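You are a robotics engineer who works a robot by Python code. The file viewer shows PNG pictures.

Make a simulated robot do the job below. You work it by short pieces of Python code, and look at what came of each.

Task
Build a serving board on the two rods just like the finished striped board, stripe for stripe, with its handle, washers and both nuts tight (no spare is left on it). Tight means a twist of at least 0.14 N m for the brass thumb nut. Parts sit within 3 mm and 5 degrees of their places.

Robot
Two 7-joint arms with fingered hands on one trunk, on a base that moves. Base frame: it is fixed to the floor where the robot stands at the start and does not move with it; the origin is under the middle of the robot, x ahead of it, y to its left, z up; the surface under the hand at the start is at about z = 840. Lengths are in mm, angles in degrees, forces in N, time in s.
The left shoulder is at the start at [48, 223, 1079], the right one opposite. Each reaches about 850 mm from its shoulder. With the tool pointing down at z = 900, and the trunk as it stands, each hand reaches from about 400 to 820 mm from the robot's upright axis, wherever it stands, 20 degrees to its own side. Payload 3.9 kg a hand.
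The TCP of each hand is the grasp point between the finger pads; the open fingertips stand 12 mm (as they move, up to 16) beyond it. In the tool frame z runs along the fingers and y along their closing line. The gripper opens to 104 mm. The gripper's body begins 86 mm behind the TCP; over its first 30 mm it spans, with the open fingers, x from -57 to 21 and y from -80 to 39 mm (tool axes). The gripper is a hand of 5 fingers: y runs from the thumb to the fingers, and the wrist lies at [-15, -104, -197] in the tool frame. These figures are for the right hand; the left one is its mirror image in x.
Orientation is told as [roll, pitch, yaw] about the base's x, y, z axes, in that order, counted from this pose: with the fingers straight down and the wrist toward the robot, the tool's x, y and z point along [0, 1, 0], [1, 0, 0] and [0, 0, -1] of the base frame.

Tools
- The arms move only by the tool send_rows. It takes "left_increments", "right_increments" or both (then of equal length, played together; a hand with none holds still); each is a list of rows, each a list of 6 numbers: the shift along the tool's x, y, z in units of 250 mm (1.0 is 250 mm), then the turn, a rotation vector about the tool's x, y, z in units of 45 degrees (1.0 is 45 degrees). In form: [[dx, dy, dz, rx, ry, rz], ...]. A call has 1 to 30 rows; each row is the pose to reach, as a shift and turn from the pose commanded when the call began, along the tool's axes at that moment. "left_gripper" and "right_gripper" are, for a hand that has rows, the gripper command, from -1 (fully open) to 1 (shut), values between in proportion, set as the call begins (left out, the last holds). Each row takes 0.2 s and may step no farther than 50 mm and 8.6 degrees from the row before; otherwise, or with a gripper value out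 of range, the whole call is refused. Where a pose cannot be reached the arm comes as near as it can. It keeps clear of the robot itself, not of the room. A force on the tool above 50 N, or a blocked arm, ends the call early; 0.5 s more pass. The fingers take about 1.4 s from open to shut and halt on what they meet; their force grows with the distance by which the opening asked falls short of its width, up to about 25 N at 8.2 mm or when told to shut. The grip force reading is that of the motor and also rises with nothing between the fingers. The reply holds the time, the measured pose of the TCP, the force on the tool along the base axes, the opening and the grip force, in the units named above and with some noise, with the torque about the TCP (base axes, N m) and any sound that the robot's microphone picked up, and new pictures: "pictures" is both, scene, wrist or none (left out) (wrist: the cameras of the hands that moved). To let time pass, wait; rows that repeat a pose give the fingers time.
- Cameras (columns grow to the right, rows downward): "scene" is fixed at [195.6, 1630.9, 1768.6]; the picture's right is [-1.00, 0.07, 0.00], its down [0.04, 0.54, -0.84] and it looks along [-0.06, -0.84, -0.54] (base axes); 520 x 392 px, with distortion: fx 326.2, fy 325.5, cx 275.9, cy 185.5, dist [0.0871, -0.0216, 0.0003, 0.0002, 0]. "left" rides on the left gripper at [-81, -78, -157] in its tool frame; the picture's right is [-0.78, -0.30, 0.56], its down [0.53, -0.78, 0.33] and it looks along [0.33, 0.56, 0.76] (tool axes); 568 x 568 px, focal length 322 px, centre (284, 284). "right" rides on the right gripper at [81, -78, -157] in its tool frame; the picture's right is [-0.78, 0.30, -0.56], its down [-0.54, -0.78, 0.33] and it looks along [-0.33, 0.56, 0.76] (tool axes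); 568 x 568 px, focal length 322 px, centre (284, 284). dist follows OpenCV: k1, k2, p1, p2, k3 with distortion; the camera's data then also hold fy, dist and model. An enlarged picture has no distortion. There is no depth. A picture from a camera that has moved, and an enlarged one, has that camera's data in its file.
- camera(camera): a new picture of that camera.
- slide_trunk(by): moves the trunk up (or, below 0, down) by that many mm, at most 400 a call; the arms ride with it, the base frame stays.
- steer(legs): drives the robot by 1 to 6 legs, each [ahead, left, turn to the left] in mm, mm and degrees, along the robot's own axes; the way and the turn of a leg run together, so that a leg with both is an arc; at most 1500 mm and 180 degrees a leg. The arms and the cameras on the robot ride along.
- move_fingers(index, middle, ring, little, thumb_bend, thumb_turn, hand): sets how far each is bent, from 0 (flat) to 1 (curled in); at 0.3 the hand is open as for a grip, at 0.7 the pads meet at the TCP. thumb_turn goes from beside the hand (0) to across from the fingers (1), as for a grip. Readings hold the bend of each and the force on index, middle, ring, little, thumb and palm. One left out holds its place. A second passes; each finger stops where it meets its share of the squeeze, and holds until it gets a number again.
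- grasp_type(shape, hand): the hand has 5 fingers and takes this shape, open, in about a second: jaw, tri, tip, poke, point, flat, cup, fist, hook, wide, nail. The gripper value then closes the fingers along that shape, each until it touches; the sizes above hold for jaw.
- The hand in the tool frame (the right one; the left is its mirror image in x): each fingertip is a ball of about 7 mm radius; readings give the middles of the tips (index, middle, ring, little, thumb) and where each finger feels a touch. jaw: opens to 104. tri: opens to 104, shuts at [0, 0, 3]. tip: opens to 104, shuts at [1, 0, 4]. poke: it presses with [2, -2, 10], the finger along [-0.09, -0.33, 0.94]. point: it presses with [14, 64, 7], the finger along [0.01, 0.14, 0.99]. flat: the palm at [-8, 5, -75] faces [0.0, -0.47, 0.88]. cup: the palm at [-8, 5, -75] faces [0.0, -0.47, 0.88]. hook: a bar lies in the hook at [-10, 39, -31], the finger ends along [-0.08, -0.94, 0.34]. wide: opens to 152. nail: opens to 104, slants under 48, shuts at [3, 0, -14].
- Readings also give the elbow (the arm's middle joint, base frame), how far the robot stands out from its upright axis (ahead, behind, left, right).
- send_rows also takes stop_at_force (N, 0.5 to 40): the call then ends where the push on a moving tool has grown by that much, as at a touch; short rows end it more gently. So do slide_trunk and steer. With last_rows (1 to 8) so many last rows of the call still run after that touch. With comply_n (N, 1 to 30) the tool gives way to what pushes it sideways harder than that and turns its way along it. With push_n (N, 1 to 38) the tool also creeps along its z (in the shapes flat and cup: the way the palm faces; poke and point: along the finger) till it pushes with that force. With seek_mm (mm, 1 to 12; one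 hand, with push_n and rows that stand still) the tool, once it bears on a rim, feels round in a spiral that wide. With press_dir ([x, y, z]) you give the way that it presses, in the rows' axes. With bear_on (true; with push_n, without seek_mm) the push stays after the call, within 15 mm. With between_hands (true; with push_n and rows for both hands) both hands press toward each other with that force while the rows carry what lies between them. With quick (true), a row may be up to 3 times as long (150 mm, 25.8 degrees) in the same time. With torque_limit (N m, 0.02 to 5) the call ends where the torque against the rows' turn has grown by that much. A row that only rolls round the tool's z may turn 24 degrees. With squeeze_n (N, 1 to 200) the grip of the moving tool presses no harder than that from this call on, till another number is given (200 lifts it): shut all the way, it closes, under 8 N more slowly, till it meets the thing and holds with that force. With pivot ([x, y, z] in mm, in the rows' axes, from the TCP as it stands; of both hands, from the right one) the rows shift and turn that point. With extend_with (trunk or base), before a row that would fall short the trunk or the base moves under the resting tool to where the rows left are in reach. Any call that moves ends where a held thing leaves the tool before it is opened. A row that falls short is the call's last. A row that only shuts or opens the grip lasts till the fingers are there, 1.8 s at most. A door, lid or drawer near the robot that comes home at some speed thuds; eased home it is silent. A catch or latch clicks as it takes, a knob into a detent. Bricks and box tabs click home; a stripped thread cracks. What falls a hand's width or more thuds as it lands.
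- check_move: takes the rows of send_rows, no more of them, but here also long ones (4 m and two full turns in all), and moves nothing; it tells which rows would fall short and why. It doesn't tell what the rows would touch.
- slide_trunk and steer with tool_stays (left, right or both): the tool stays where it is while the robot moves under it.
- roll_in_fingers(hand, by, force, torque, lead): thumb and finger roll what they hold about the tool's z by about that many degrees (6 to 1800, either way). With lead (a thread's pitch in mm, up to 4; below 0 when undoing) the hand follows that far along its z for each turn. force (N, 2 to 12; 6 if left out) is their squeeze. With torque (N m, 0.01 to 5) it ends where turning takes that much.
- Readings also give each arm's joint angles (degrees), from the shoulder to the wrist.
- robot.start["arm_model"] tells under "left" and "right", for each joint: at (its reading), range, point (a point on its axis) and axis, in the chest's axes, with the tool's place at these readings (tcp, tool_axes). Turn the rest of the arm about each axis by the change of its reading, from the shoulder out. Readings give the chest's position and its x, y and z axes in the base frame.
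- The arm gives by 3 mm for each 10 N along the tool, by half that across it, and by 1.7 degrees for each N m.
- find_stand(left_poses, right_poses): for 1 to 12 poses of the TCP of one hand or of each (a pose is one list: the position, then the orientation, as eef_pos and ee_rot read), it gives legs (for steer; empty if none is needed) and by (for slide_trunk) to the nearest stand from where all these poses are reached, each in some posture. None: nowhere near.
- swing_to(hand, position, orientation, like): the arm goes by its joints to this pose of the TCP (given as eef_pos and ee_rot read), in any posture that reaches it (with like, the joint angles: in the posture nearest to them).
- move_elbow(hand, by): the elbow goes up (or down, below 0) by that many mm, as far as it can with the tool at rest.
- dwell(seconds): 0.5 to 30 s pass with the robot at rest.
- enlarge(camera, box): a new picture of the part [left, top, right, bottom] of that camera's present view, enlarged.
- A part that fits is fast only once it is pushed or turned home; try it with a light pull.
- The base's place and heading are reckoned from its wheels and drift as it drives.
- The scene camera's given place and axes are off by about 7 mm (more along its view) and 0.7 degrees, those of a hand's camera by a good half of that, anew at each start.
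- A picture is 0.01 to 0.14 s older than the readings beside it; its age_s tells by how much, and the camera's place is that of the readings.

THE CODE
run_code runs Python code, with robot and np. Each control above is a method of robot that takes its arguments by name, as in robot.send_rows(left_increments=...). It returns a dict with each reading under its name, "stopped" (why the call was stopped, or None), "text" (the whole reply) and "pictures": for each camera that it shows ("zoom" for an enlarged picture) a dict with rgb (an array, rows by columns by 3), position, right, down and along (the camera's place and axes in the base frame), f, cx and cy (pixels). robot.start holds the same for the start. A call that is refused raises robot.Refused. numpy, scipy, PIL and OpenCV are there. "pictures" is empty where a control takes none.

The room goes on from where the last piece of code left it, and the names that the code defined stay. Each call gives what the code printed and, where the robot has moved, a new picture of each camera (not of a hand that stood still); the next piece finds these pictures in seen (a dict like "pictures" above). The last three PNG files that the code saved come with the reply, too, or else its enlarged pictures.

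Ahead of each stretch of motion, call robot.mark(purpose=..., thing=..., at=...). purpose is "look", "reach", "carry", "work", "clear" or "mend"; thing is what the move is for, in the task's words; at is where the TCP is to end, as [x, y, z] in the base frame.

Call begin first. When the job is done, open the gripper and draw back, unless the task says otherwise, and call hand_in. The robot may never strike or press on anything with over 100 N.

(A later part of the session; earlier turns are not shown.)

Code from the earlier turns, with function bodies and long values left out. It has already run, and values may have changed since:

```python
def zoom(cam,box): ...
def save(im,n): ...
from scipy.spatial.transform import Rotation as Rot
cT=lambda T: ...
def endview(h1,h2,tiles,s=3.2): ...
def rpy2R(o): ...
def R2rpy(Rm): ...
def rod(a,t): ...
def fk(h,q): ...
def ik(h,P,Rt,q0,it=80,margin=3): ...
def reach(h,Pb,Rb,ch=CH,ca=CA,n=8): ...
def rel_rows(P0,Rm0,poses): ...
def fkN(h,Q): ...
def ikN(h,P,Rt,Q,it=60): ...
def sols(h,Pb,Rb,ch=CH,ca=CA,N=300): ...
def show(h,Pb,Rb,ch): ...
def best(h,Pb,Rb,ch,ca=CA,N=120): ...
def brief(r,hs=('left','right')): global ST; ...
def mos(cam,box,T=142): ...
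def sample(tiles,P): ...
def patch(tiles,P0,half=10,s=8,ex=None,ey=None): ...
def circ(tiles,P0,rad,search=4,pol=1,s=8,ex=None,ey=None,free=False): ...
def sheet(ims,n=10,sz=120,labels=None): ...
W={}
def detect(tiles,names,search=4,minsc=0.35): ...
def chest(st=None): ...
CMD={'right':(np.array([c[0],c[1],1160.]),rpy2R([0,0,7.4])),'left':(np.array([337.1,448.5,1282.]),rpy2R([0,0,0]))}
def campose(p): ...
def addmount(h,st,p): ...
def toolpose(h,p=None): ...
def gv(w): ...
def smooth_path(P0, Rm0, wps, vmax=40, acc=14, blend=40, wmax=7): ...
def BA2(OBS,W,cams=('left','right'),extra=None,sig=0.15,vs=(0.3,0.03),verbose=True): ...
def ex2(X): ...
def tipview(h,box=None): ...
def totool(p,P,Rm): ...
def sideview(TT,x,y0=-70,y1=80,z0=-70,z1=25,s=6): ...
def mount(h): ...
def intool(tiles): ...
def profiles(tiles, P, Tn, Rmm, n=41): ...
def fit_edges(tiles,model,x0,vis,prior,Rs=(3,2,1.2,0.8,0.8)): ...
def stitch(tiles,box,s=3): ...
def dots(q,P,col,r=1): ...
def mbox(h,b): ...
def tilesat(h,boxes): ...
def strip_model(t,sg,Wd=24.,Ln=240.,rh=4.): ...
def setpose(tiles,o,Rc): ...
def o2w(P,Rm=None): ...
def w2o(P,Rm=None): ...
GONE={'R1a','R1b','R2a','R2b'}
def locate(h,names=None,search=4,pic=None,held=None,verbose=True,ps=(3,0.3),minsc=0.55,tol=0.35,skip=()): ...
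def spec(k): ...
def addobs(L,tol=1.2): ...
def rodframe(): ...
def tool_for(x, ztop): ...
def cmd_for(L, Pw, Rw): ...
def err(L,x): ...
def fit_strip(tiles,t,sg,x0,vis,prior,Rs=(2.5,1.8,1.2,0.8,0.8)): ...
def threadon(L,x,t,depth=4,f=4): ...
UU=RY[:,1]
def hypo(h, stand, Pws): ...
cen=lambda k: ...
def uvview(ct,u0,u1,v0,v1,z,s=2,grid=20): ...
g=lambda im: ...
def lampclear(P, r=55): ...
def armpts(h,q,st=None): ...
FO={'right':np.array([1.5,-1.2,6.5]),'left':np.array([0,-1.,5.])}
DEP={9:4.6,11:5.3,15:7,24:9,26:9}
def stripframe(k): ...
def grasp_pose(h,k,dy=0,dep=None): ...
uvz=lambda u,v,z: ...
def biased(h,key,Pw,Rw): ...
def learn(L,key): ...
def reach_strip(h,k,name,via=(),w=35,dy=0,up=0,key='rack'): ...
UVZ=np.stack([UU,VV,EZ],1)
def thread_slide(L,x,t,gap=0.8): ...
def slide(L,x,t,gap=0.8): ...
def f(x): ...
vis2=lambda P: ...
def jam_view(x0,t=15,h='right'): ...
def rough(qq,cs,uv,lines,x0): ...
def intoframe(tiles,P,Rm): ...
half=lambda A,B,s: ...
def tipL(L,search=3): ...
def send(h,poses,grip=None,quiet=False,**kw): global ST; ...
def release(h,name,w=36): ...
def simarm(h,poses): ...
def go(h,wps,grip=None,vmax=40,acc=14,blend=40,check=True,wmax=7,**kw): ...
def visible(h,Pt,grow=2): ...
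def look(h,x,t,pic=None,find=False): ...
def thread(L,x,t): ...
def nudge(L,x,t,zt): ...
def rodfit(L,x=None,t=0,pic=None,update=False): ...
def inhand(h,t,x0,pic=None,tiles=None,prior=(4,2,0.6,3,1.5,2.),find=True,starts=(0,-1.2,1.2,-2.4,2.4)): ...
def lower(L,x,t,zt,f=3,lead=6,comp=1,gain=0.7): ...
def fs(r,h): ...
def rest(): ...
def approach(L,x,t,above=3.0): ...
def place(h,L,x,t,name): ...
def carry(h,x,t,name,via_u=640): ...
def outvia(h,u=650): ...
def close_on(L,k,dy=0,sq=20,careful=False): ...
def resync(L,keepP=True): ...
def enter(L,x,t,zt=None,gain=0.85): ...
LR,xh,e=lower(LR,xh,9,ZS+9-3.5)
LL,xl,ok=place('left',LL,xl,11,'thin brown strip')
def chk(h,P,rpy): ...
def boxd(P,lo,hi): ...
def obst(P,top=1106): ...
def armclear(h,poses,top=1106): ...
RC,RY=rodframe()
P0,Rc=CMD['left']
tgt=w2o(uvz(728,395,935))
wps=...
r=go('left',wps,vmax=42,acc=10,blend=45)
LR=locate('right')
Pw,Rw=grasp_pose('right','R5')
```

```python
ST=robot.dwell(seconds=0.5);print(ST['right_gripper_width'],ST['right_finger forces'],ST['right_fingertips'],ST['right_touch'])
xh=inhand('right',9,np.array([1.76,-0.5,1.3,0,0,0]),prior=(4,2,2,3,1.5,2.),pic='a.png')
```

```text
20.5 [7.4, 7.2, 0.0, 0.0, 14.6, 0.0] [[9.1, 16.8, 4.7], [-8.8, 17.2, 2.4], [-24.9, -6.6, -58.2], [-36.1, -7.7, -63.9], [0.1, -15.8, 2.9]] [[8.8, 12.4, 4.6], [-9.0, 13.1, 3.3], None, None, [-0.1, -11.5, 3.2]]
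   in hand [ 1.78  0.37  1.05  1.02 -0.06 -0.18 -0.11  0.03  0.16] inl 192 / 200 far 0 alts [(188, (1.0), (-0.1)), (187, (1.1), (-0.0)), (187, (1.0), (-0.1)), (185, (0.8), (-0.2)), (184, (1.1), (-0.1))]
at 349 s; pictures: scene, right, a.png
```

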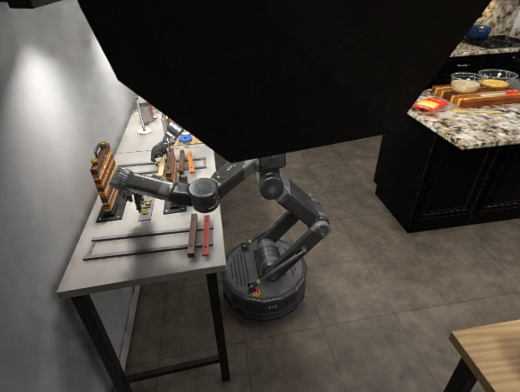

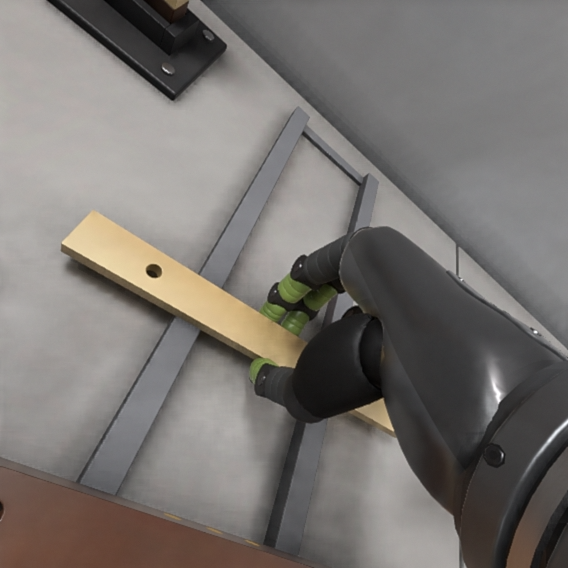

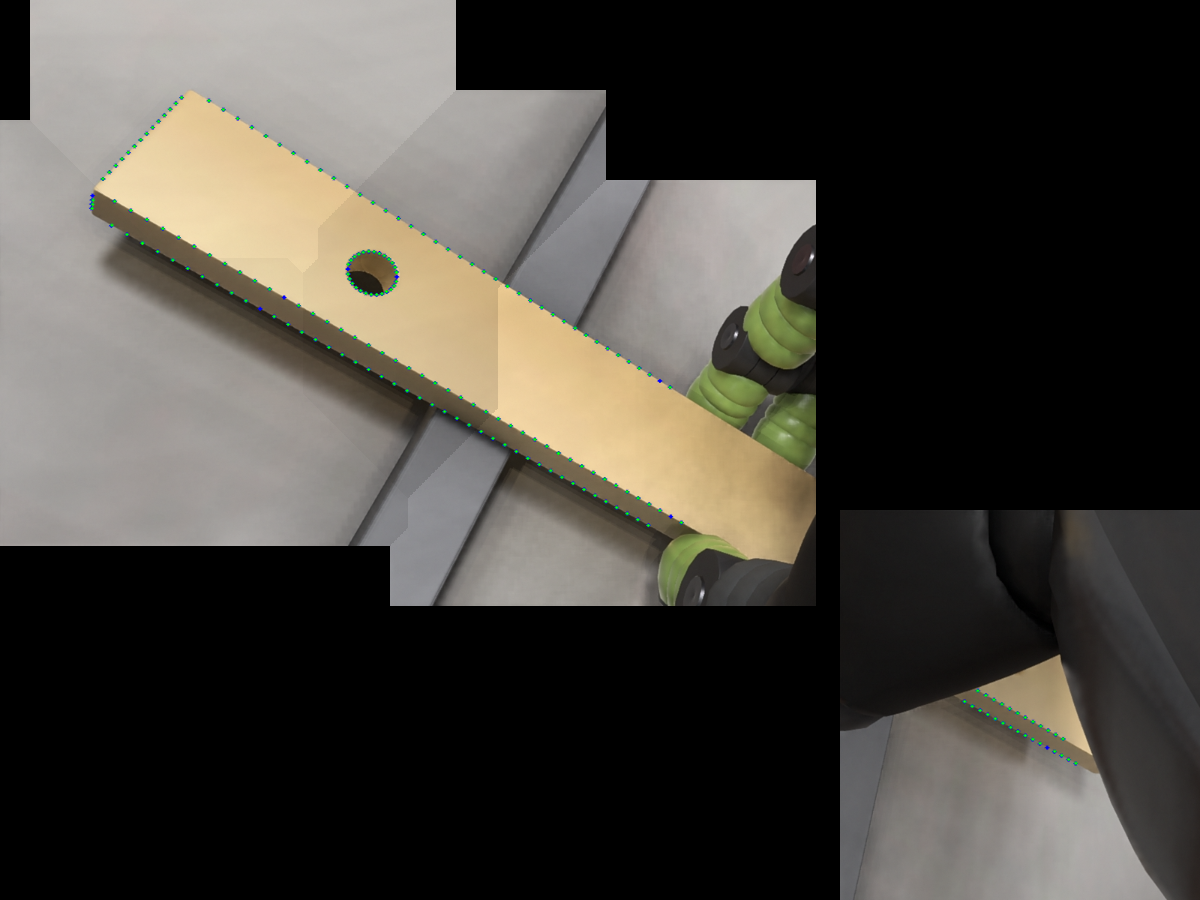

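```python
LR,xh,ok=place('right',LR,xh,9,'maple strip');print(ok)
```

```text
t 353.3 right [570.3, 282.9, 1126.0] [-0.1, -0.8, 8.2] F [-0.1, 0.1, 0.0] T [0.02, 0.01, 0.01] w 18.6 q [123, 20, -94, 112, 82, -86, 92] | cmd [ 572.5  284.2 1125.3] [-0.2 -0.3  7.8]
   in hand [ 1.31  0.75  1.29  0.87  1.2  -0.42 -0.09  0.1   0.15] inl 175 / 200 far 0 alts [(164, (1.3), (1.2)), (164, (1.2), (1.2)), (164, (1.5), (1.3)), (160, (1.3), (1.2)), (159, (1.4), (1.3))]
   rods: ahead base/tip [-0.29  0.02] left 0.64 lean 0.01 dr -0.12 sd [0.5  1.56 0.04] n [33, 0] / 34
hole-rod (ahead,left,top above tip): L [-1.47  0.53 21.73] R [ 0.45  0.58 18.4 ] tilt [1.14 0.06 8.59]
   bias top [-3.06 -1.82  0.41] [ 0.25 -0.47  0.39]
   elbow [486.1, -51.5, 1335.7] fingers [9.3, 8.9, 0.1, 0.0, 18.1, 0.0]
t 354.4 right [569.9, 281.7, 1116.8] [-0.9, -0.7, 7.4] F [0.6, -0.3, 0.1] T [0.01, 0.0, 0.02] w 18.6 q [123, 20, -95, 112, 81, -87, 93] | cmd [ 573.1  283.  1117.2] [-1.4 -0.4  7.1]
   in hand [ 1.32  0.52  0.86  0.38  0.88 -0.24 -0.23 -0.07  0.13] inl 197 / 201 far 0 alts [(193, (0.9), (0.9)), (188, (0.8), (0.9)), (188, (1.0), (1.0)), (187, (0.9), (0.9)), (186, (1.2), (1.0))]
   rods: ahead base/tip [-0.3   0.06] left 0.66 lean 0.01 dr -0.11 sd [0.5  1.57 0.06] n [27, 0] / 28
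hole-rod (ahead,left,top above tip): L [-0.67 -0.92 11.49] R [-1.36 -0.91 11.39] tilt [-0.01 -0.2   7.65]
   bias top2 [-3.71 -2.13 -0.53] [ 0.5  -0.14  0.34]
t 358.9 right [572.1, 283.2, 1041.6] [-1.4, -0.6, 7.5] F [0.6, -1.0, 1.6] T [-0.06, 0.0, -0.03] w 18.7 q [116, 18, -101, 116, 72, -84, 100] | cmd [ 573.8  284.2 1040.7] [-1.4 -0.2  7.3]
   STOP stopped in row 12 (right hand): the force on the tool changed by as much as was asked; the commanded pose now 
   in hand [ 0.96  0.24  0.39  0.57  1.52 -0.93 -0.16  0.01  0.22] inl 189 / 200 far 0 alts [(184, (0.4), (1.5)), (182, (0.5), (1.5)), (181, (0.6), (1.5)), (180, (0.2), (1.5)), (179, (0.4), (1.4))]
   rods: ahead base/tip [-0.33  0.04] left 0.52 lean 0.01 dr -0.04 sd [0.5  1.39 0.1 ] n [47, 0] / 48
hole-rod (ahead,left,top above tip): L [  0.03   0.92 -63.51] R [  1.21   0.93 -64.05] tilt [0.14 0.16 8.32]
   dz 79 gap [0.8 0.3] elbow [507.3, -34.2, 1294.4]
   bias low [-2.81 -0.95  0.27] [ 0.02 -0.24  0.07]
   tip rodLtop [ 0.17 -0.01  0.  ] score 1.11 r 2.02
True
at 359 s; pictures: scene, right, a.png, b.png
```

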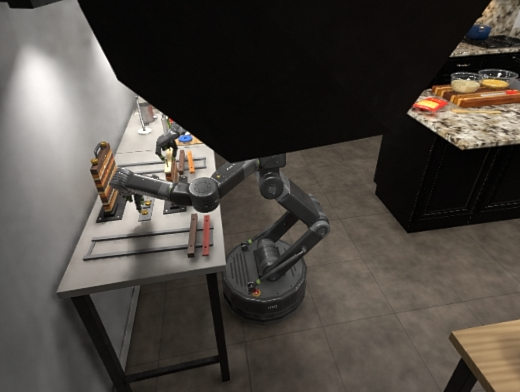

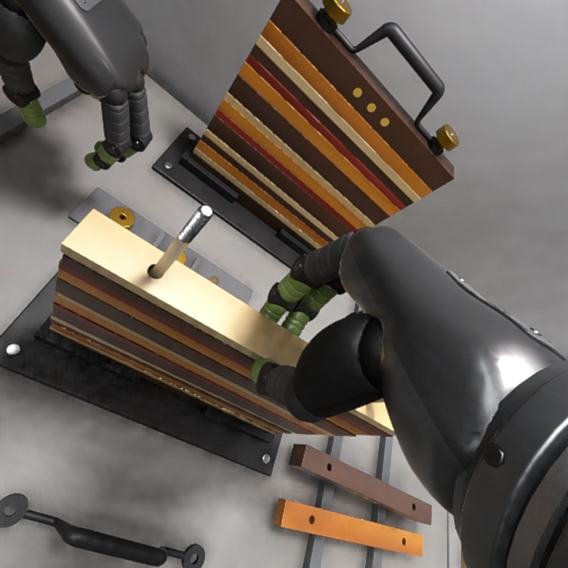

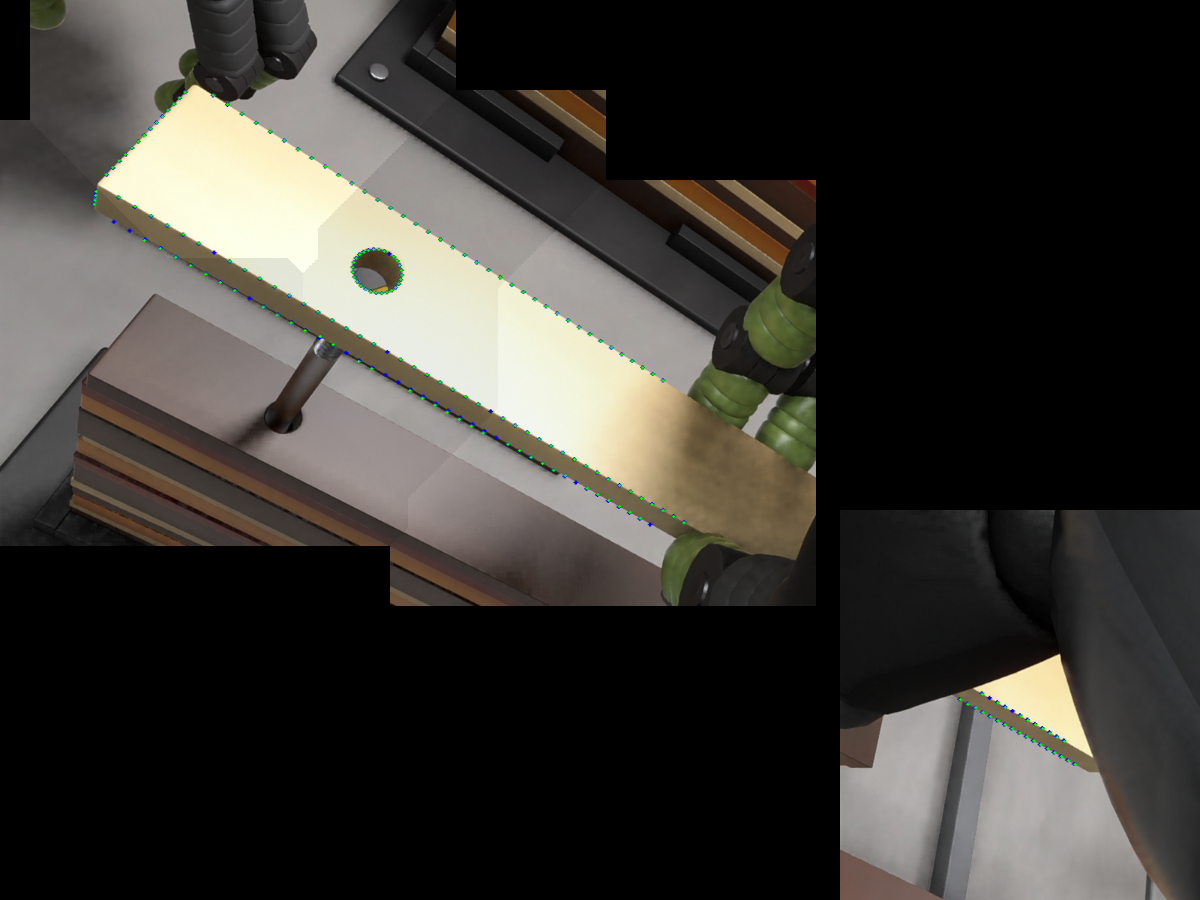

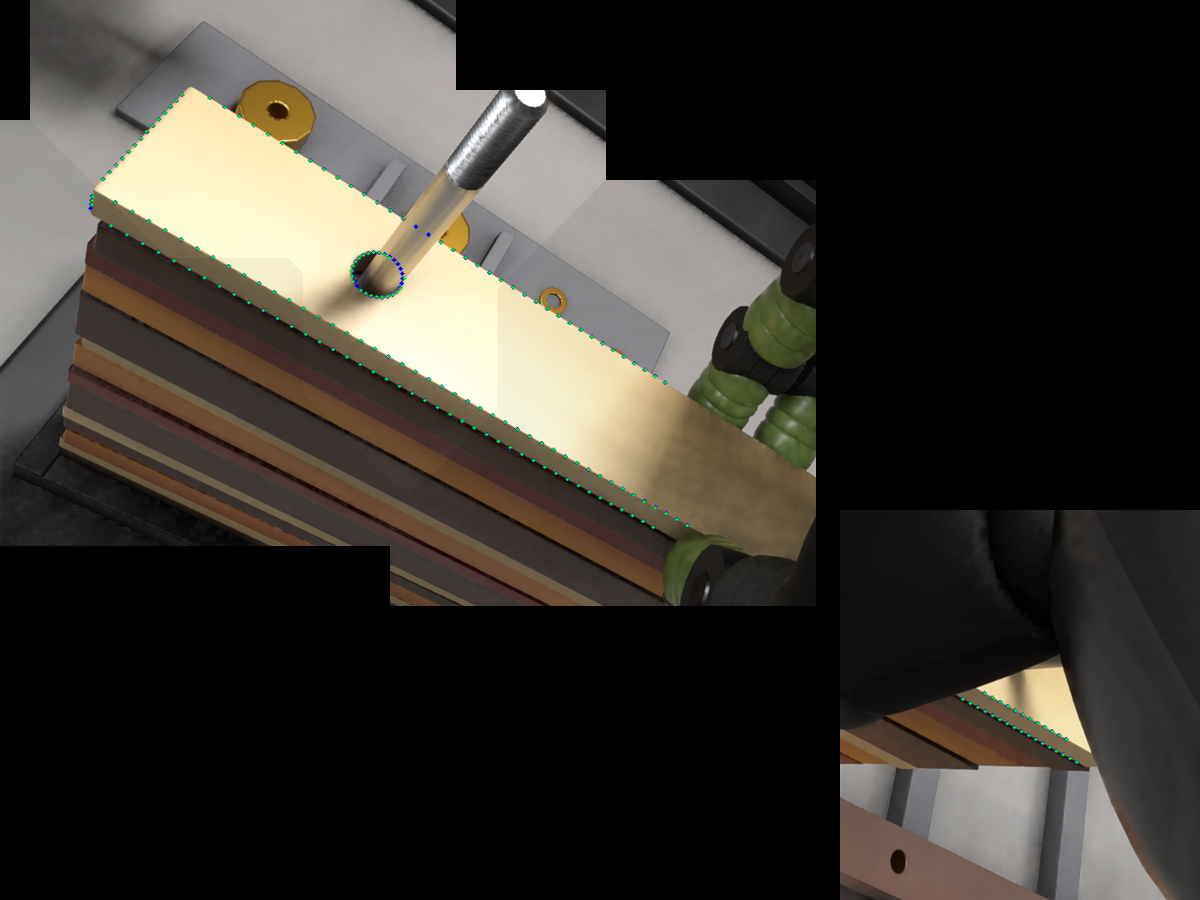

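```python
LR=locate('right',pic='c.png')
T=setpose([zoom('right',b) for b in ([270,426,412,568],[330,426,472,568],[0,426,142,568],[90,426,232,568])],LR['o'],LR['Rc'])
q=setpose([LR['p']],LR['o'],LR['Rc'])[0]
def onz(q,uv,z):
    d=q['along']+q['right']*(uv[0]-q['cx'])/q['f']+q['down']*(uv[1]-q['cy'])/q['f'];return q['position']+d*(z-q['position'][2])/d[2]
print('old',W['R2a']@UVZ,W['R2b']@UVZ)
for k,uv in (('R2a',(311.5,520)),('R2b',(404.5,543))):
    P,sc,im=circ(T,onz(q,uv,865),3.85,5,1);print(k,P@UVZ,sc);W[k]=P
for k in ('R3a','R3b'):
    P,sc,im=circ(T,W[k],3.85,3,1);print(k,P@UVZ,W[k]@UVZ,sc)
print(np.linalg.norm(W['R2a']-W['R2b']),R2rpy(stripframe('R2')[1]),cen('R2')@UVZ,cen('R3')@UVZ)
save(uvview(T,480,640,-230,60,865,s=4),'a.png')
save(np.hstack([T[2]['rgb'],T[3]['rgb']]),'b.png')
```

```text
right located: tool [ 570.73  281.61 1041.  ] [-1.38 -0.44  7.4 ] shift [-0.39 -1.71  1.16] [ 0.01 -0.01  0.01] n 6 sd [0.4  0.25 0.26 0.05 0.05 0.02] rms 0.11 out [('eyeL', 0.6)]
old [532.29115934  -4.54841899 864.95251209] [ 531.40704269 -164.52165366  864.93073129]
R2a [529.84100184  -3.70119877 865.        ] 0.8584449425504274
R2b [ 542.49257412 -163.07839958  865.        ] 0.8271568053744215
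R3a [584.23458778  -4.8600805  875.9407507 ] [584.27077073  -4.81828227 875.9407507 ] 1.0263033245510431
R3b [ 583.40902004 -164.77875398  875.90258592] [ 583.42279472 -164.82142829  875.90258592] 0.9161394784155334
159.87856147337163 [ 0.          0.         12.43843332] [536.16678798 -83.38979918 865.        ] [583.84678272 -84.81985528 875.92166831]
at 359 s; pictures: c.png, a.png, b.png
```

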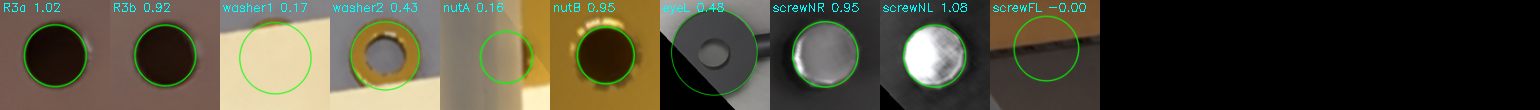

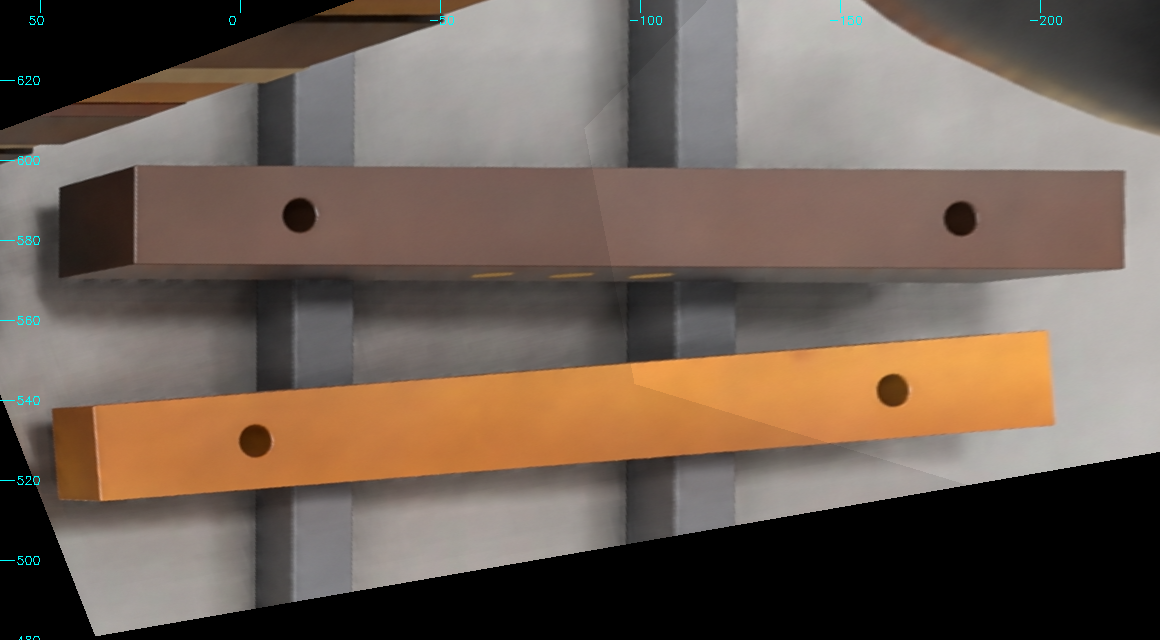

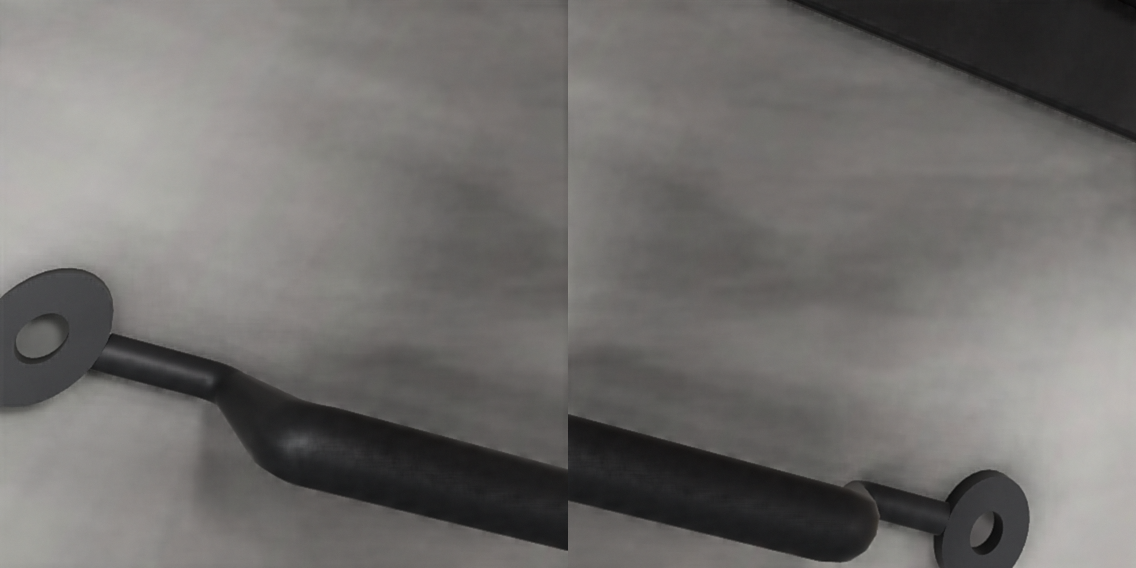

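```python
print(DEP,FO)
release('right','maple strip'); ZS=1040.0
GONE-={'R2a','R2b'}
c2,R2=stripframe('R2')
def hookpose(dz=0,back=0):
    tip=c2+R2[:,1]*(11.75+2.5-back)+[0,0,6.5+dz]
    return tip-R2@(np.array(FO['right'])+[0,22.5,0]),R2
Pw,Rw=hookpose(7);P,Rm=biased('right','rack',Pw,Rw)
P0,Rc=CMD['right']
robot.mark(purpose='reach',thing='orange strip',at=w2o(hookpose()[0]).round(1).tolist())
wps=[(np.r_[P0[:2],1150],Rc),(w2o(uvz(575,10,1138)),RY),(P+UU*10+[0,0,110],Rm),(P,Rm)]
ps=smooth_path(P0,Rc,wps,42,10,45,7)+[w2o(*hookpose(0,22))]
print(len(ps),robot.check_move(right_increments=rel_rows(P0,Rc,ps))['text'])
r=go('right',wps,grip=gv(31-1.5),vmax=42,acc=10,blend=45)
LR=locate('right');print(((LR['P']-Pw)@UVZ).round(2),r['right_fingertips'],r['right_elbow'])
```

```text
{9: 5.7, 11: 6, 15: 7, 24: 9, 26: 9} {'right': array([ 1.5, -1.2,  6.5]), 'left': array([ 0.3, -1.8,  5.8])}
released 35.9 360.4 [-0.1, 0.3, 0.1]
20 every row is in reach
right fingertips at the last pose, as now bent (base frame): [[536.0, -2.0, 872.0], [541.0, -19.0, 872.0], [514.0, -42.0, 932.0], [515.0, -53.0, 938.0], [491.0, -22.0, 872.0]]
t 365.4 right [536.5, -11.6, 884.1] [-0.1, -0.1, 12.4] F [-0.6, 0.5, 0.5] T [0.01, -0.01, -0.02] w 31.1 q [91, 84, -112, 140, 36, -58, 69] | cmd [535.7  -9.5 886.2] [-0.2  0.3 12.2]
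right located: tool [536.41 -13.36 885.04] [-0.08 -0.09 12.48] shift [-0.04 -1.78  0.92] [0.01 0.04 0.03] n 4 sd [0.29 0.29 0.38 0.07 0.08 0.06] rms 0.06 out []
[ 0.23 -1.51  0.04] [[9.3, 21.6, 3.4], [-8.2, 22.3, 3.3], [-25.0, -7.2, -54.7], [-36.6, -8.9, -61.4], [0.1, -22.6, 3.1]] [305.6, -311.1, 1162.4]
at 365 s; pictures: scene, right, 1885_zoom.png, 1886_zoom.png, 1887_zoom.png
```

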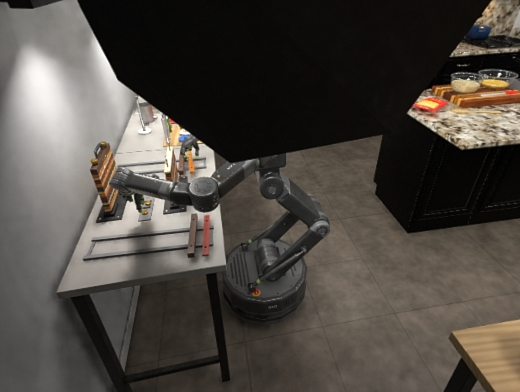

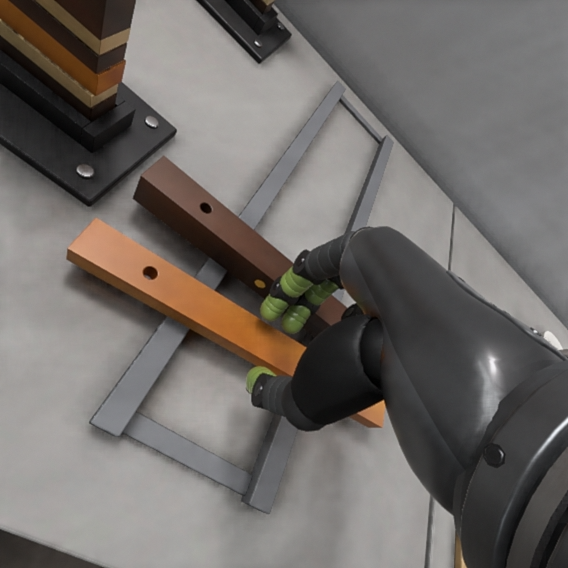

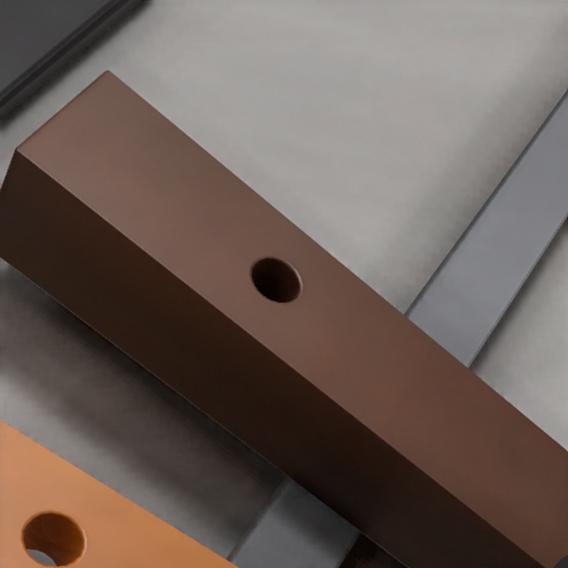

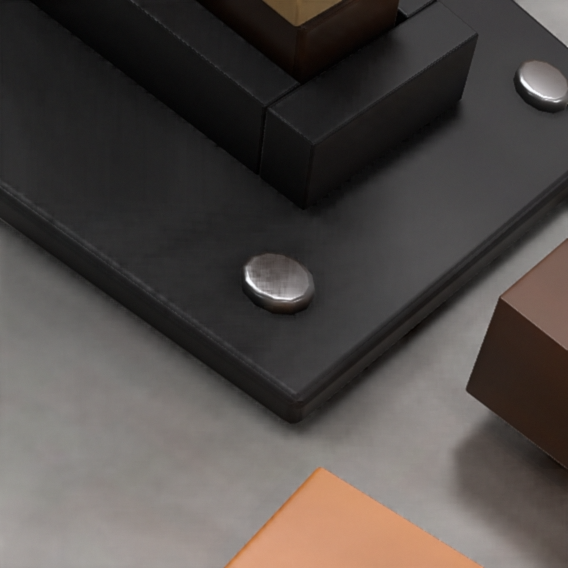

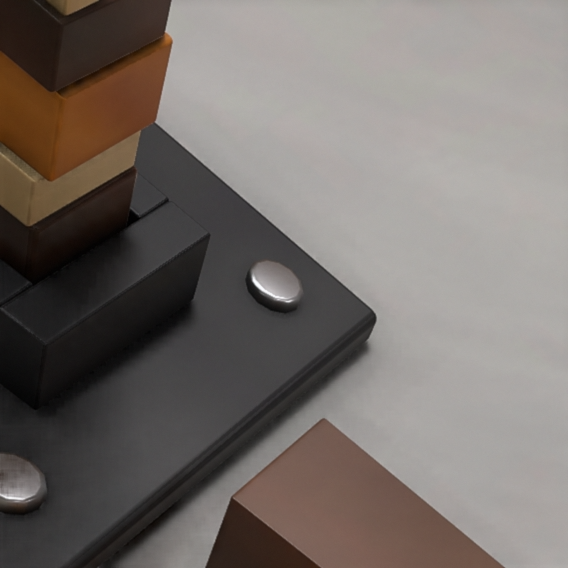

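```python
robot.mark(purpose='work',thing='orange strip',at=w2o(hookpose(0,21)[0]).round(1).tolist())
a=cmd_for(LR,*hookpose(1.0));b=cmd_for(LR,*hookpose(-3.5))
r=send('right',[a,((a[0]+b[0])/2,b[1]),b],stop_at_force=2.5);print(r['right_finger forces'],r['right_touch'],r['right_fingertips'])
LR=locate('right');print(((LR['P']-hookpose()[0])@UVZ).round(2))
z=zoom('right',[200,230,380,410]);save(z['rgb'],'a.png')
```

```text
t 366.6 right [536.0, -9.1, 879.6] [-0.1, -0.2, 12.5] F [-0.9, 0.4, 2.2] T [-0.01, -0.05, 0.01] w 30.8 q [90, 82, -113, 140, 33, -57, 71] | cmd [535.3  -8.  879.2] [-0.1  0.4 12.1]
   STOP stopped in row 3 (right hand): the force on the tool changed by as much as was asked; the commanded pose now l
[0.1, 1.7, 0.0, 0.0, 0.1, 0.0] [None, [-7.3, 19.3, 10.7], None, None, None] [[9.3, 21.6, 3.4], [-9.0, 20.8, 4.7], [-25.0, -7.2, -54.7], [-36.6, -8.9, -61.4], [0.1, -22.6, 3.1]]
right located: tool [535.57 -10.88 878.98] [-0.09 -0.16 12.46] shift [-0.74 -1.32  0.18] [0.03 0.08 0.04] n 4 sd [0.38 0.39 0.41 0.07 0.13 0.06] rms 0.1 out []
[-0.27  1.06  0.98]
at 367 s; pictures: scene, right, a.png
```

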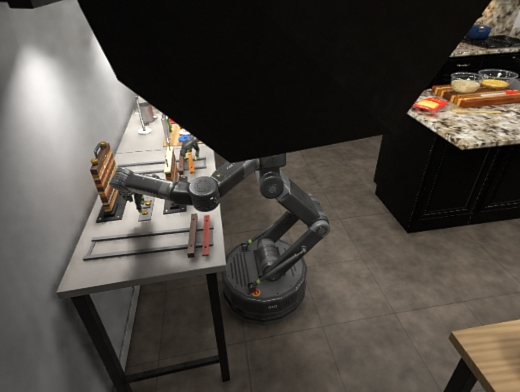

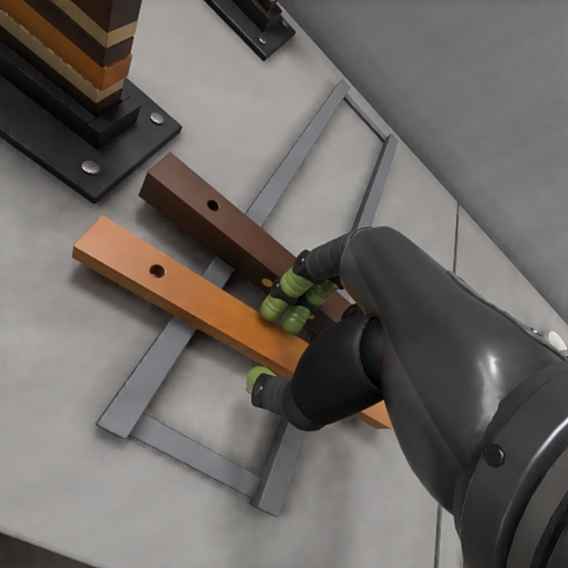

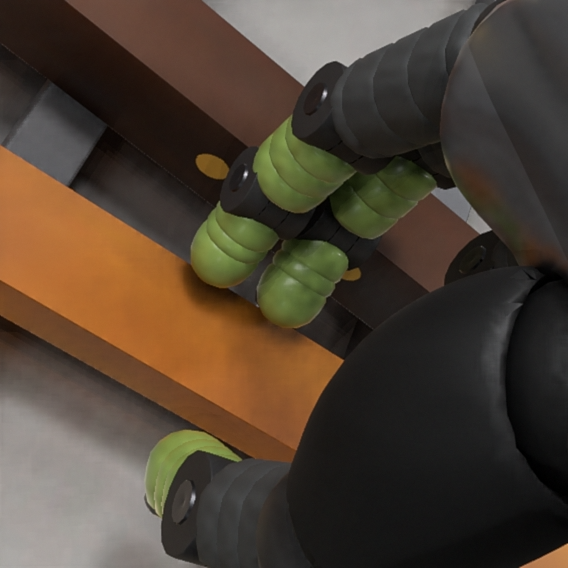

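```python
P0,Rc=CMD['right'];d=-R2[:,1]
r=send('right',[(P0+d*s,Rc) for s in (2,6,11,16,20,22)],push_n=4);print(r['right_finger forces'],r['right_touch'],r['right_fingertips'])
GONE|={'R2a','R2b'}
LR=locate('right')
def remeasure(L,k,guess,t,pic='a.png'):
    c,Rs=guess;Rt=L['R'];x0=np.r_[Rt.T@(c-L['P']),np.degrees(Rot.from_matrix(Rt.T@Rs).as_rotvec())]
    x=inhand(L['h'],t,x0,prior=(4,4,0.5,0.5,0.3,3.),pic=pic,starts=(0,));Rs=Rt@Rot.from_rotvec(np.radians(x[3:])).as_matrix();c=L['P']+Rt@x[:3]
    print('   ',k,(c@UVZ).round(2),R2rpy(Rs).round(2));return c,Rs
g=remeasure(LR,'R2',(c2+d*21,R2),15)
```

```text
t 368.3 right [514.2, -13.8, 877.2] [-0.1, -0.5, 12.4] F [0.9, -0.3, 3.5] T [-0.03, -0.1, 0.02] w 30.8 q [89, 86, -114, 143, 30, -57, 72] | cmd [514.1 -13.7 877.9] [-0.2 -0.3 12.4]
[1.0, 2.5, 0.1, 0.0, 0.0, 0.1] [[9.5, 23.4, 12.1], [-13.0, 19.3, 12.2], None, None, None] [[8.9, 22.2, 4.1], [-8.4, 21.0, 4.2], [-25.0, -7.2, -54.7], [-36.6, -8.9, -61.4], [0.1, -22.6, 3.1]]
right located: tool [513.66 -16.09 879.15] [-0.16 -0.28 12.42] shift [-0.08 -0.87  0.58] [ 0.01  0.03 -0.01] n 3 sd [0.38 0.32 0.42 0.07 0.08 0.06] rms 0.06 out []
   in hand [ 0.62 12.19 14.26  1.34  0.45  3.26  0.34  0.43 -0.27] inl 46 / 232 far 2 alts [(40, (14.3), (0.4))]
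    R2 [518.75 -84.99 864.94] [0.27 1.07 9.16]
at 369 s; pictures: scene, right, a.png
```

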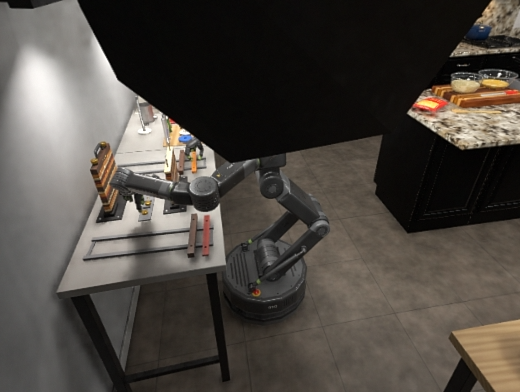

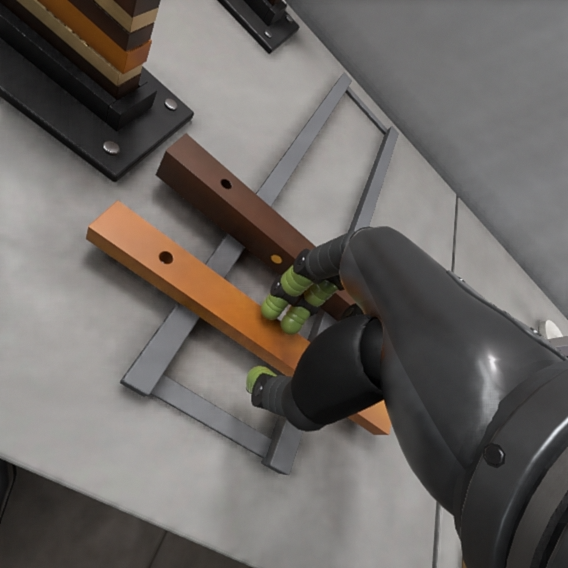

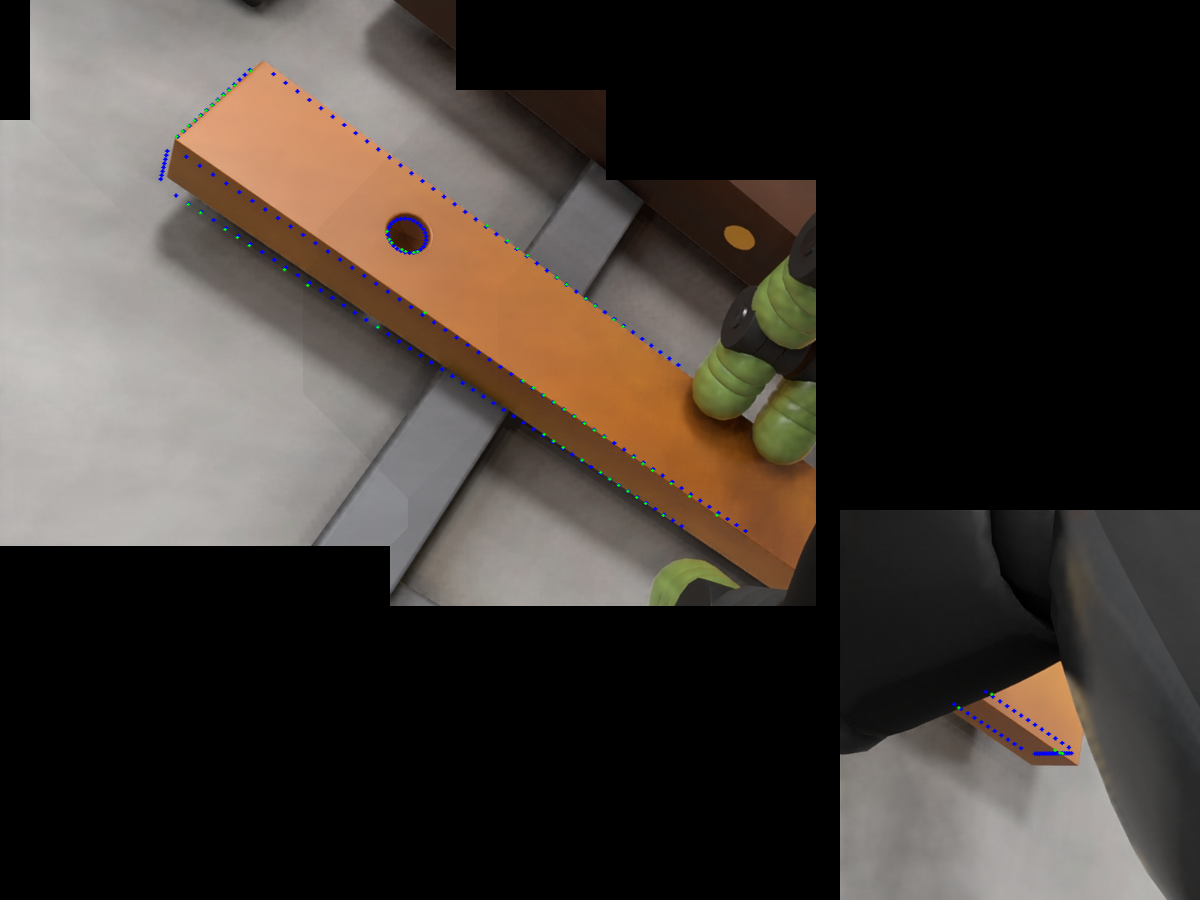

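```python
Rg=rpy2R([0,0,7.3]);cg=g[0]-UU*2.0
g=remeasure(LR,'R2',(cg,Rg),15)
g=remeasure(LR,'R2',(g[0],rpy2R([0,0,R2rpy(g[1])[2]])),15)
```

```text
in hand [ 0.75 11.31 13.95  0.42 -0.03  4.5  -0.2   0.23  0.2 ] inl 206 / 233 far 13 alts [(209, (13.9), (-0.0))]
    R2 [517.86 -84.93 865.25] [-0.18  0.13  7.92]
   in hand [ 0.75 11.31 13.94  0.41 -0.03  4.5  -0.2   0.25  0.19] inl 209 / 233 far 10 alts [(211, (13.9), (-0.0))]
    R2 [517.86 -84.93 865.26] [-0.18  0.12  7.92]
at 369 s; pictures: a.png
```

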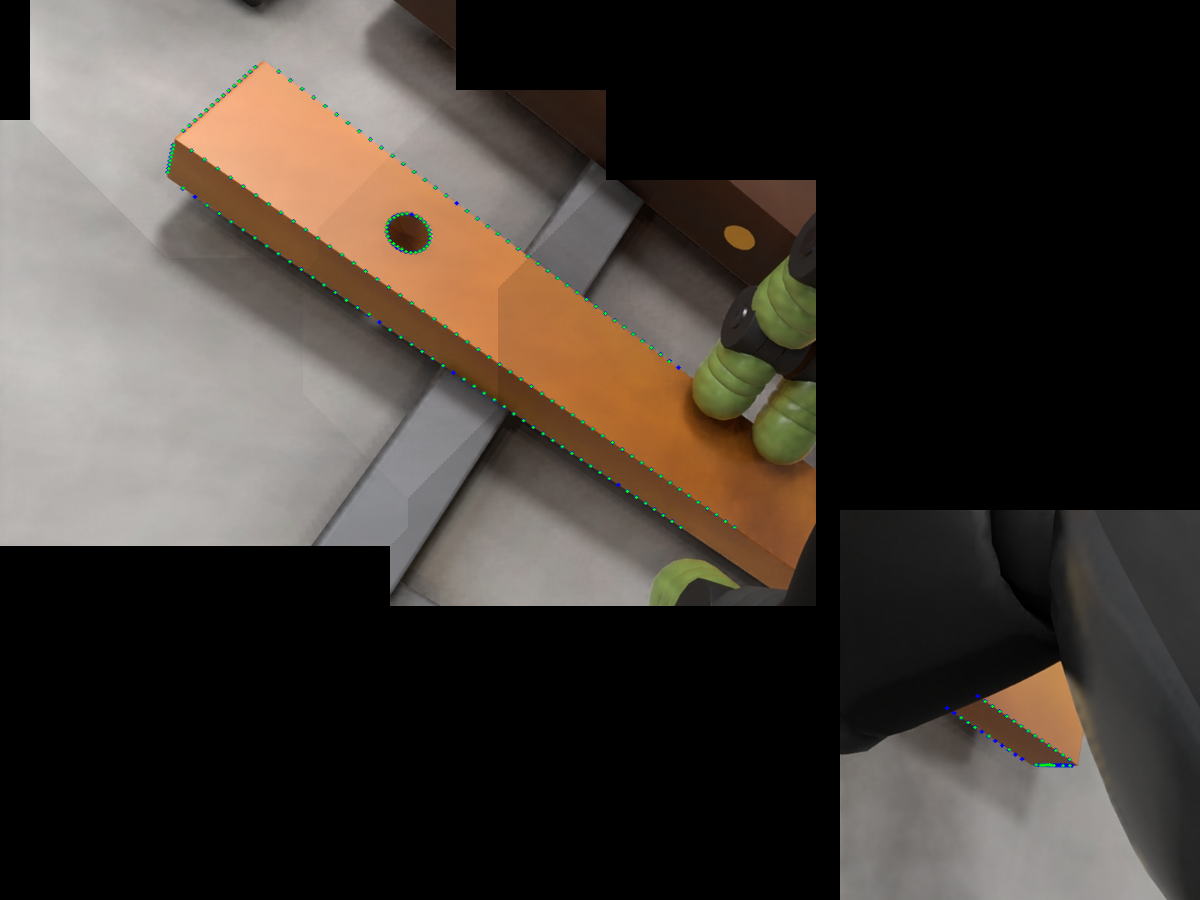

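```python
c=g[0].copy();c[2]=865.0;Rs=rpy2R([0,0,7.92]);W['R2a']=c+80*Rs[:,0];W['R2b']=c-80*Rs[:,0]
Pw,Rw=grasp_pose('right','R2',dy=-1.5,dep=6.3);tg=cmd_for(LR,Pw,Rw);P0,Rc=CMD['right']
robot.mark(purpose='reach',thing='orange strip',at=w2o(Pw).round(1).tolist())
hi=P0[2]+2.5
ps=[(np.r_[P0[:2],hi],Rc),(np.r_[(P0[:2]+tg[0][:2])/2,hi+0.5],half(Rc,tg[1])),(np.r_[tg[0][:2],hi-2],tg[1]),(np.r_[tg[0][:2],hi-9],tg[1]),tg]
r=send('right',ps,stop_at_force=3);print(r['right_finger forces'],r['right_touch'])
LR=locate('right');print(((LR['P']-Pw)@UVZ).round(2))
g=remeasure(LR,'R2',(c,Rs),15)
```

```text
Traceback (most recent call last):
  File "code107", line 5, in <module>
    ps=[(np.r_[P0[:2],hi],Rc),(np.r_[(P0[:2]+tg[0][:2])/2,hi+0.5],half(Rc,tg[1])),(np.r_[tg[0][:2],hi-2],tg[1]),(np.r_[tg[0][:2],hi-9],tg[1]),tg]
                                                                  ~~~~^^^^^^^^^^
TypeError: <lambda>() missing 1 required positional argument: 's'
at 369 s; pictures: none, as the robot has not moved
```

```python
ps=[(np.r_[P0[:2],hi],Rc),(np.r_[(P0[:2]+tg[0][:2])/2,hi+0.5],half(Rc,tg[1],0.5)),(np.r_[tg[0][:2],hi-2],tg[1]),(np.r_[tg[0][:2],hi-9],tg[1]),tg]
r=send('right',ps,stop_at_force=3);print(r['right_finger forces'],r['right_touch'])
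LR=locate('right');print(((LR['P']-Pw)@UVZ).round(2))
g=remeasure(LR,'R2',(c,Rs),15)
```

```text
t 370.4 right [526.5, -13.1, 862.8] [-0.1, 0.1, 7.7] F [-0.2, -0.2, 0.5] T [-0.02, 0.0, -0.02] w 31.5 q [86, 82, -114, 141, 28, -60, 79] | cmd [524.9 -12.1 863.9] [-0.  -0.   7.9]
Traceback (most recent call last):
  File "code108", line 2, in <module>
    r=send('right',ps,stop_at_force=3);print(r['right_finger forces'],r['right_touch'])
                                                                      ~^^^^^^^^^^^^^^^
KeyError: 'right_touch'
at 370 s; pictures: scene, right
```

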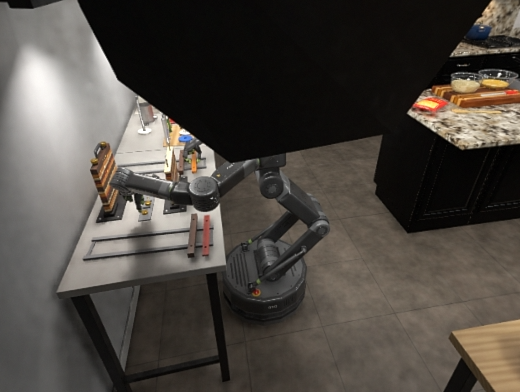

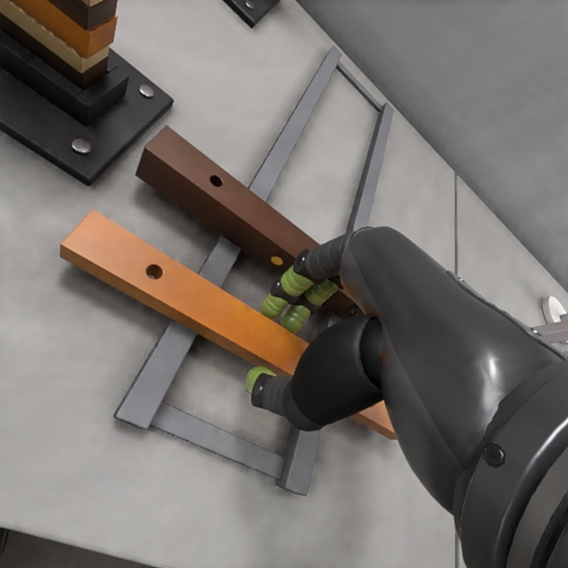

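```python
r=send('right',[CMD['right']],grip=1,squeeze_n=20);print(r['right_finger forces'])
if r['right_finger forces'][4]<4: ST=robot.dwell(seconds=0.5);print(ST['right_finger forces'])
xh=inhand('right',15,np.r_[1.5,-0.5,0,0,0,0],prior=(4,2,2,3,1.5,2.))
assert ST['right_finger forces'][4]>4
LR,xh,ok=place('right',LR,xh,15,'orange strip');print(ok)
```

```text
t 371.5 right [526.1, -13.1, 863.0] [0.1, 0.0, 7.9] F [-1.1, 0.3, -0.6] T [-0.02, -0.03, 0.0] w 19.6 q [86, 82, -114, 141, 28, -60, 79] | cmd [524.9 -12.1 863.9] [-0.  -0.   7.9]
[7.6, 8.3, 0.0, 0.0, 16.0, 0.1]
   in hand [ 1.27 -0.81 -1.66  0.18 -0.25  0.74 -0.24  0.33  0.23] inl 197 / 218 far 7 alts [(196, (-1.7), (-0.2)), (194, (-1.5), (-0.2)), (194, (-1.5), (-0.2)), (193, (-1.6), (-0.2)), (184, (-0.2), (0.4))]
t 376.2 right [573.9, 281.6, 1124.8] [0.0, 0.6, 7.8] F [0.7, -0.7, -0.8] T [0.01, -0.02, 0.0] w 18.1 q [119, 20, -90, 110, 80, -90, 90] | cmd [ 574.7  283.9 1126.3] [0.1 0.4 8. ]
   in hand [ 1.02 -0.86 -1.54 -0.37 -0.09  0.47 -0.23 -0.01  0.16] inl 201 / 217 far 11 alts [(209, (-1.5), (-0.1)), (208, (-1.6), (-0.1)), (207, (-1.6), (-0.1)), (206, (-1.6), (-0.1)), (202, (-1.5), (-0.1))]
   rods: ahead base/tip [-0.32  0.02] left 0.73 lean -0.01 dr -0.07 sd [0.5  1.49 0.04] n [28, 0] / 32
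hole-rod (ahead,left,top above tip): L [ 3.63 -1.35 23.41] R [ 2.13 -1.33 23.17] tilt [0.04 0.27 7.37]
   bias top [-0.07 -2.3  -0.19] [ 0.03  0.23 -0.19]
   elbow [496.7, -50.6, 1315.8] fingers [8.2, 9.4, 0.0, 0.0, 17.7, 0.0]
t 377.1 right [574.3, 283.0, 1120.6] [0.1, 0.6, 8.2] F [-0.1, 0.2, -0.9] T [-0.02, 0.04, -0.03] w 17.2 q [118, 20, -90, 111, 80, -90, 90] | cmd [ 571.6  284.1 1120.9] [0.  0.1 8.6]
   in hand [ 0.86 -1.06 -1.32  0.02 -0.02  1.56 -0.23 -0.    0.19] inl 213 / 226 far 17 alts [(223, (-1.3), (-0.0)), (222, (-1.3), (-0.0)), (217, (-1.3), (-0.0)), (213, (-1.3), (-0.0)), (172, (-3.2), (-0.8))]
   rods: ahead base/tip [-0.3  -0.09] left 0.76 lean -0.01 dr -0.05 sd [0.5  1.45 0.04] n [21, 0] / 22
hole-rod (ahead,left,top above tip): L [ 1.75 -0.02 17.17] R [-1.47  0.02 16.94] tilt [0.03 0.7  6.75]
   bias top2 [ 0.23 -1.34 -0.86] [-0.03  0.54 -0.25]
t 381.2 right [571.9, 283.8, 1053.5] [0.0, -0.3, 9.7] F [0.6, -0.3, 1.8] T [-0.01, -0.02, -0.03] w 16.9 q [112, 20, -96, 116, 70, -86, 96] | cmd [ 571.5  284.3 1054. ] [-0.  -0.6  9.7]
   STOP stopped in row 11 (right hand): the force on the tool changed by as much as was asked; the commanded pose now 
   in hand [ 0.74 -1.15 -1.61  4.69  0.24  1.24  0.79  0.96  0.36] inl 157 / 225 far 10 alts [(140, (-1.6), (0.2)), (127, (-0.5), (0.8)), (125, (0.0), (0.9)), (120, (-0.4), (0.9)), (101, (1.0), (1.5))]
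   rods: ahead base/tip [-0.3  -0.06] left 0.79 lean 0.02 dr -0.08 sd [0.5  1.48 0.03] n [34, 0] / 36
hole-rod (ahead,left,top above tip): L [ -0.6    0.82 -48.93] R [  0.64   0.84 -49.42] tilt [0.12 4.62 8.35]
   dz 70 gap [ 0.4 -0.1] elbow [509.2, -47.6, 1281.2]
   bias low [ 0.23 -0.6  -0.41] [-0.12  0.46 -0.12]
   tip rodLtop [-0.06 -0.04  0.  ] score 0.89 r 1.93
True
at 381 s; pictures: scene, right, a.png, b.png
```

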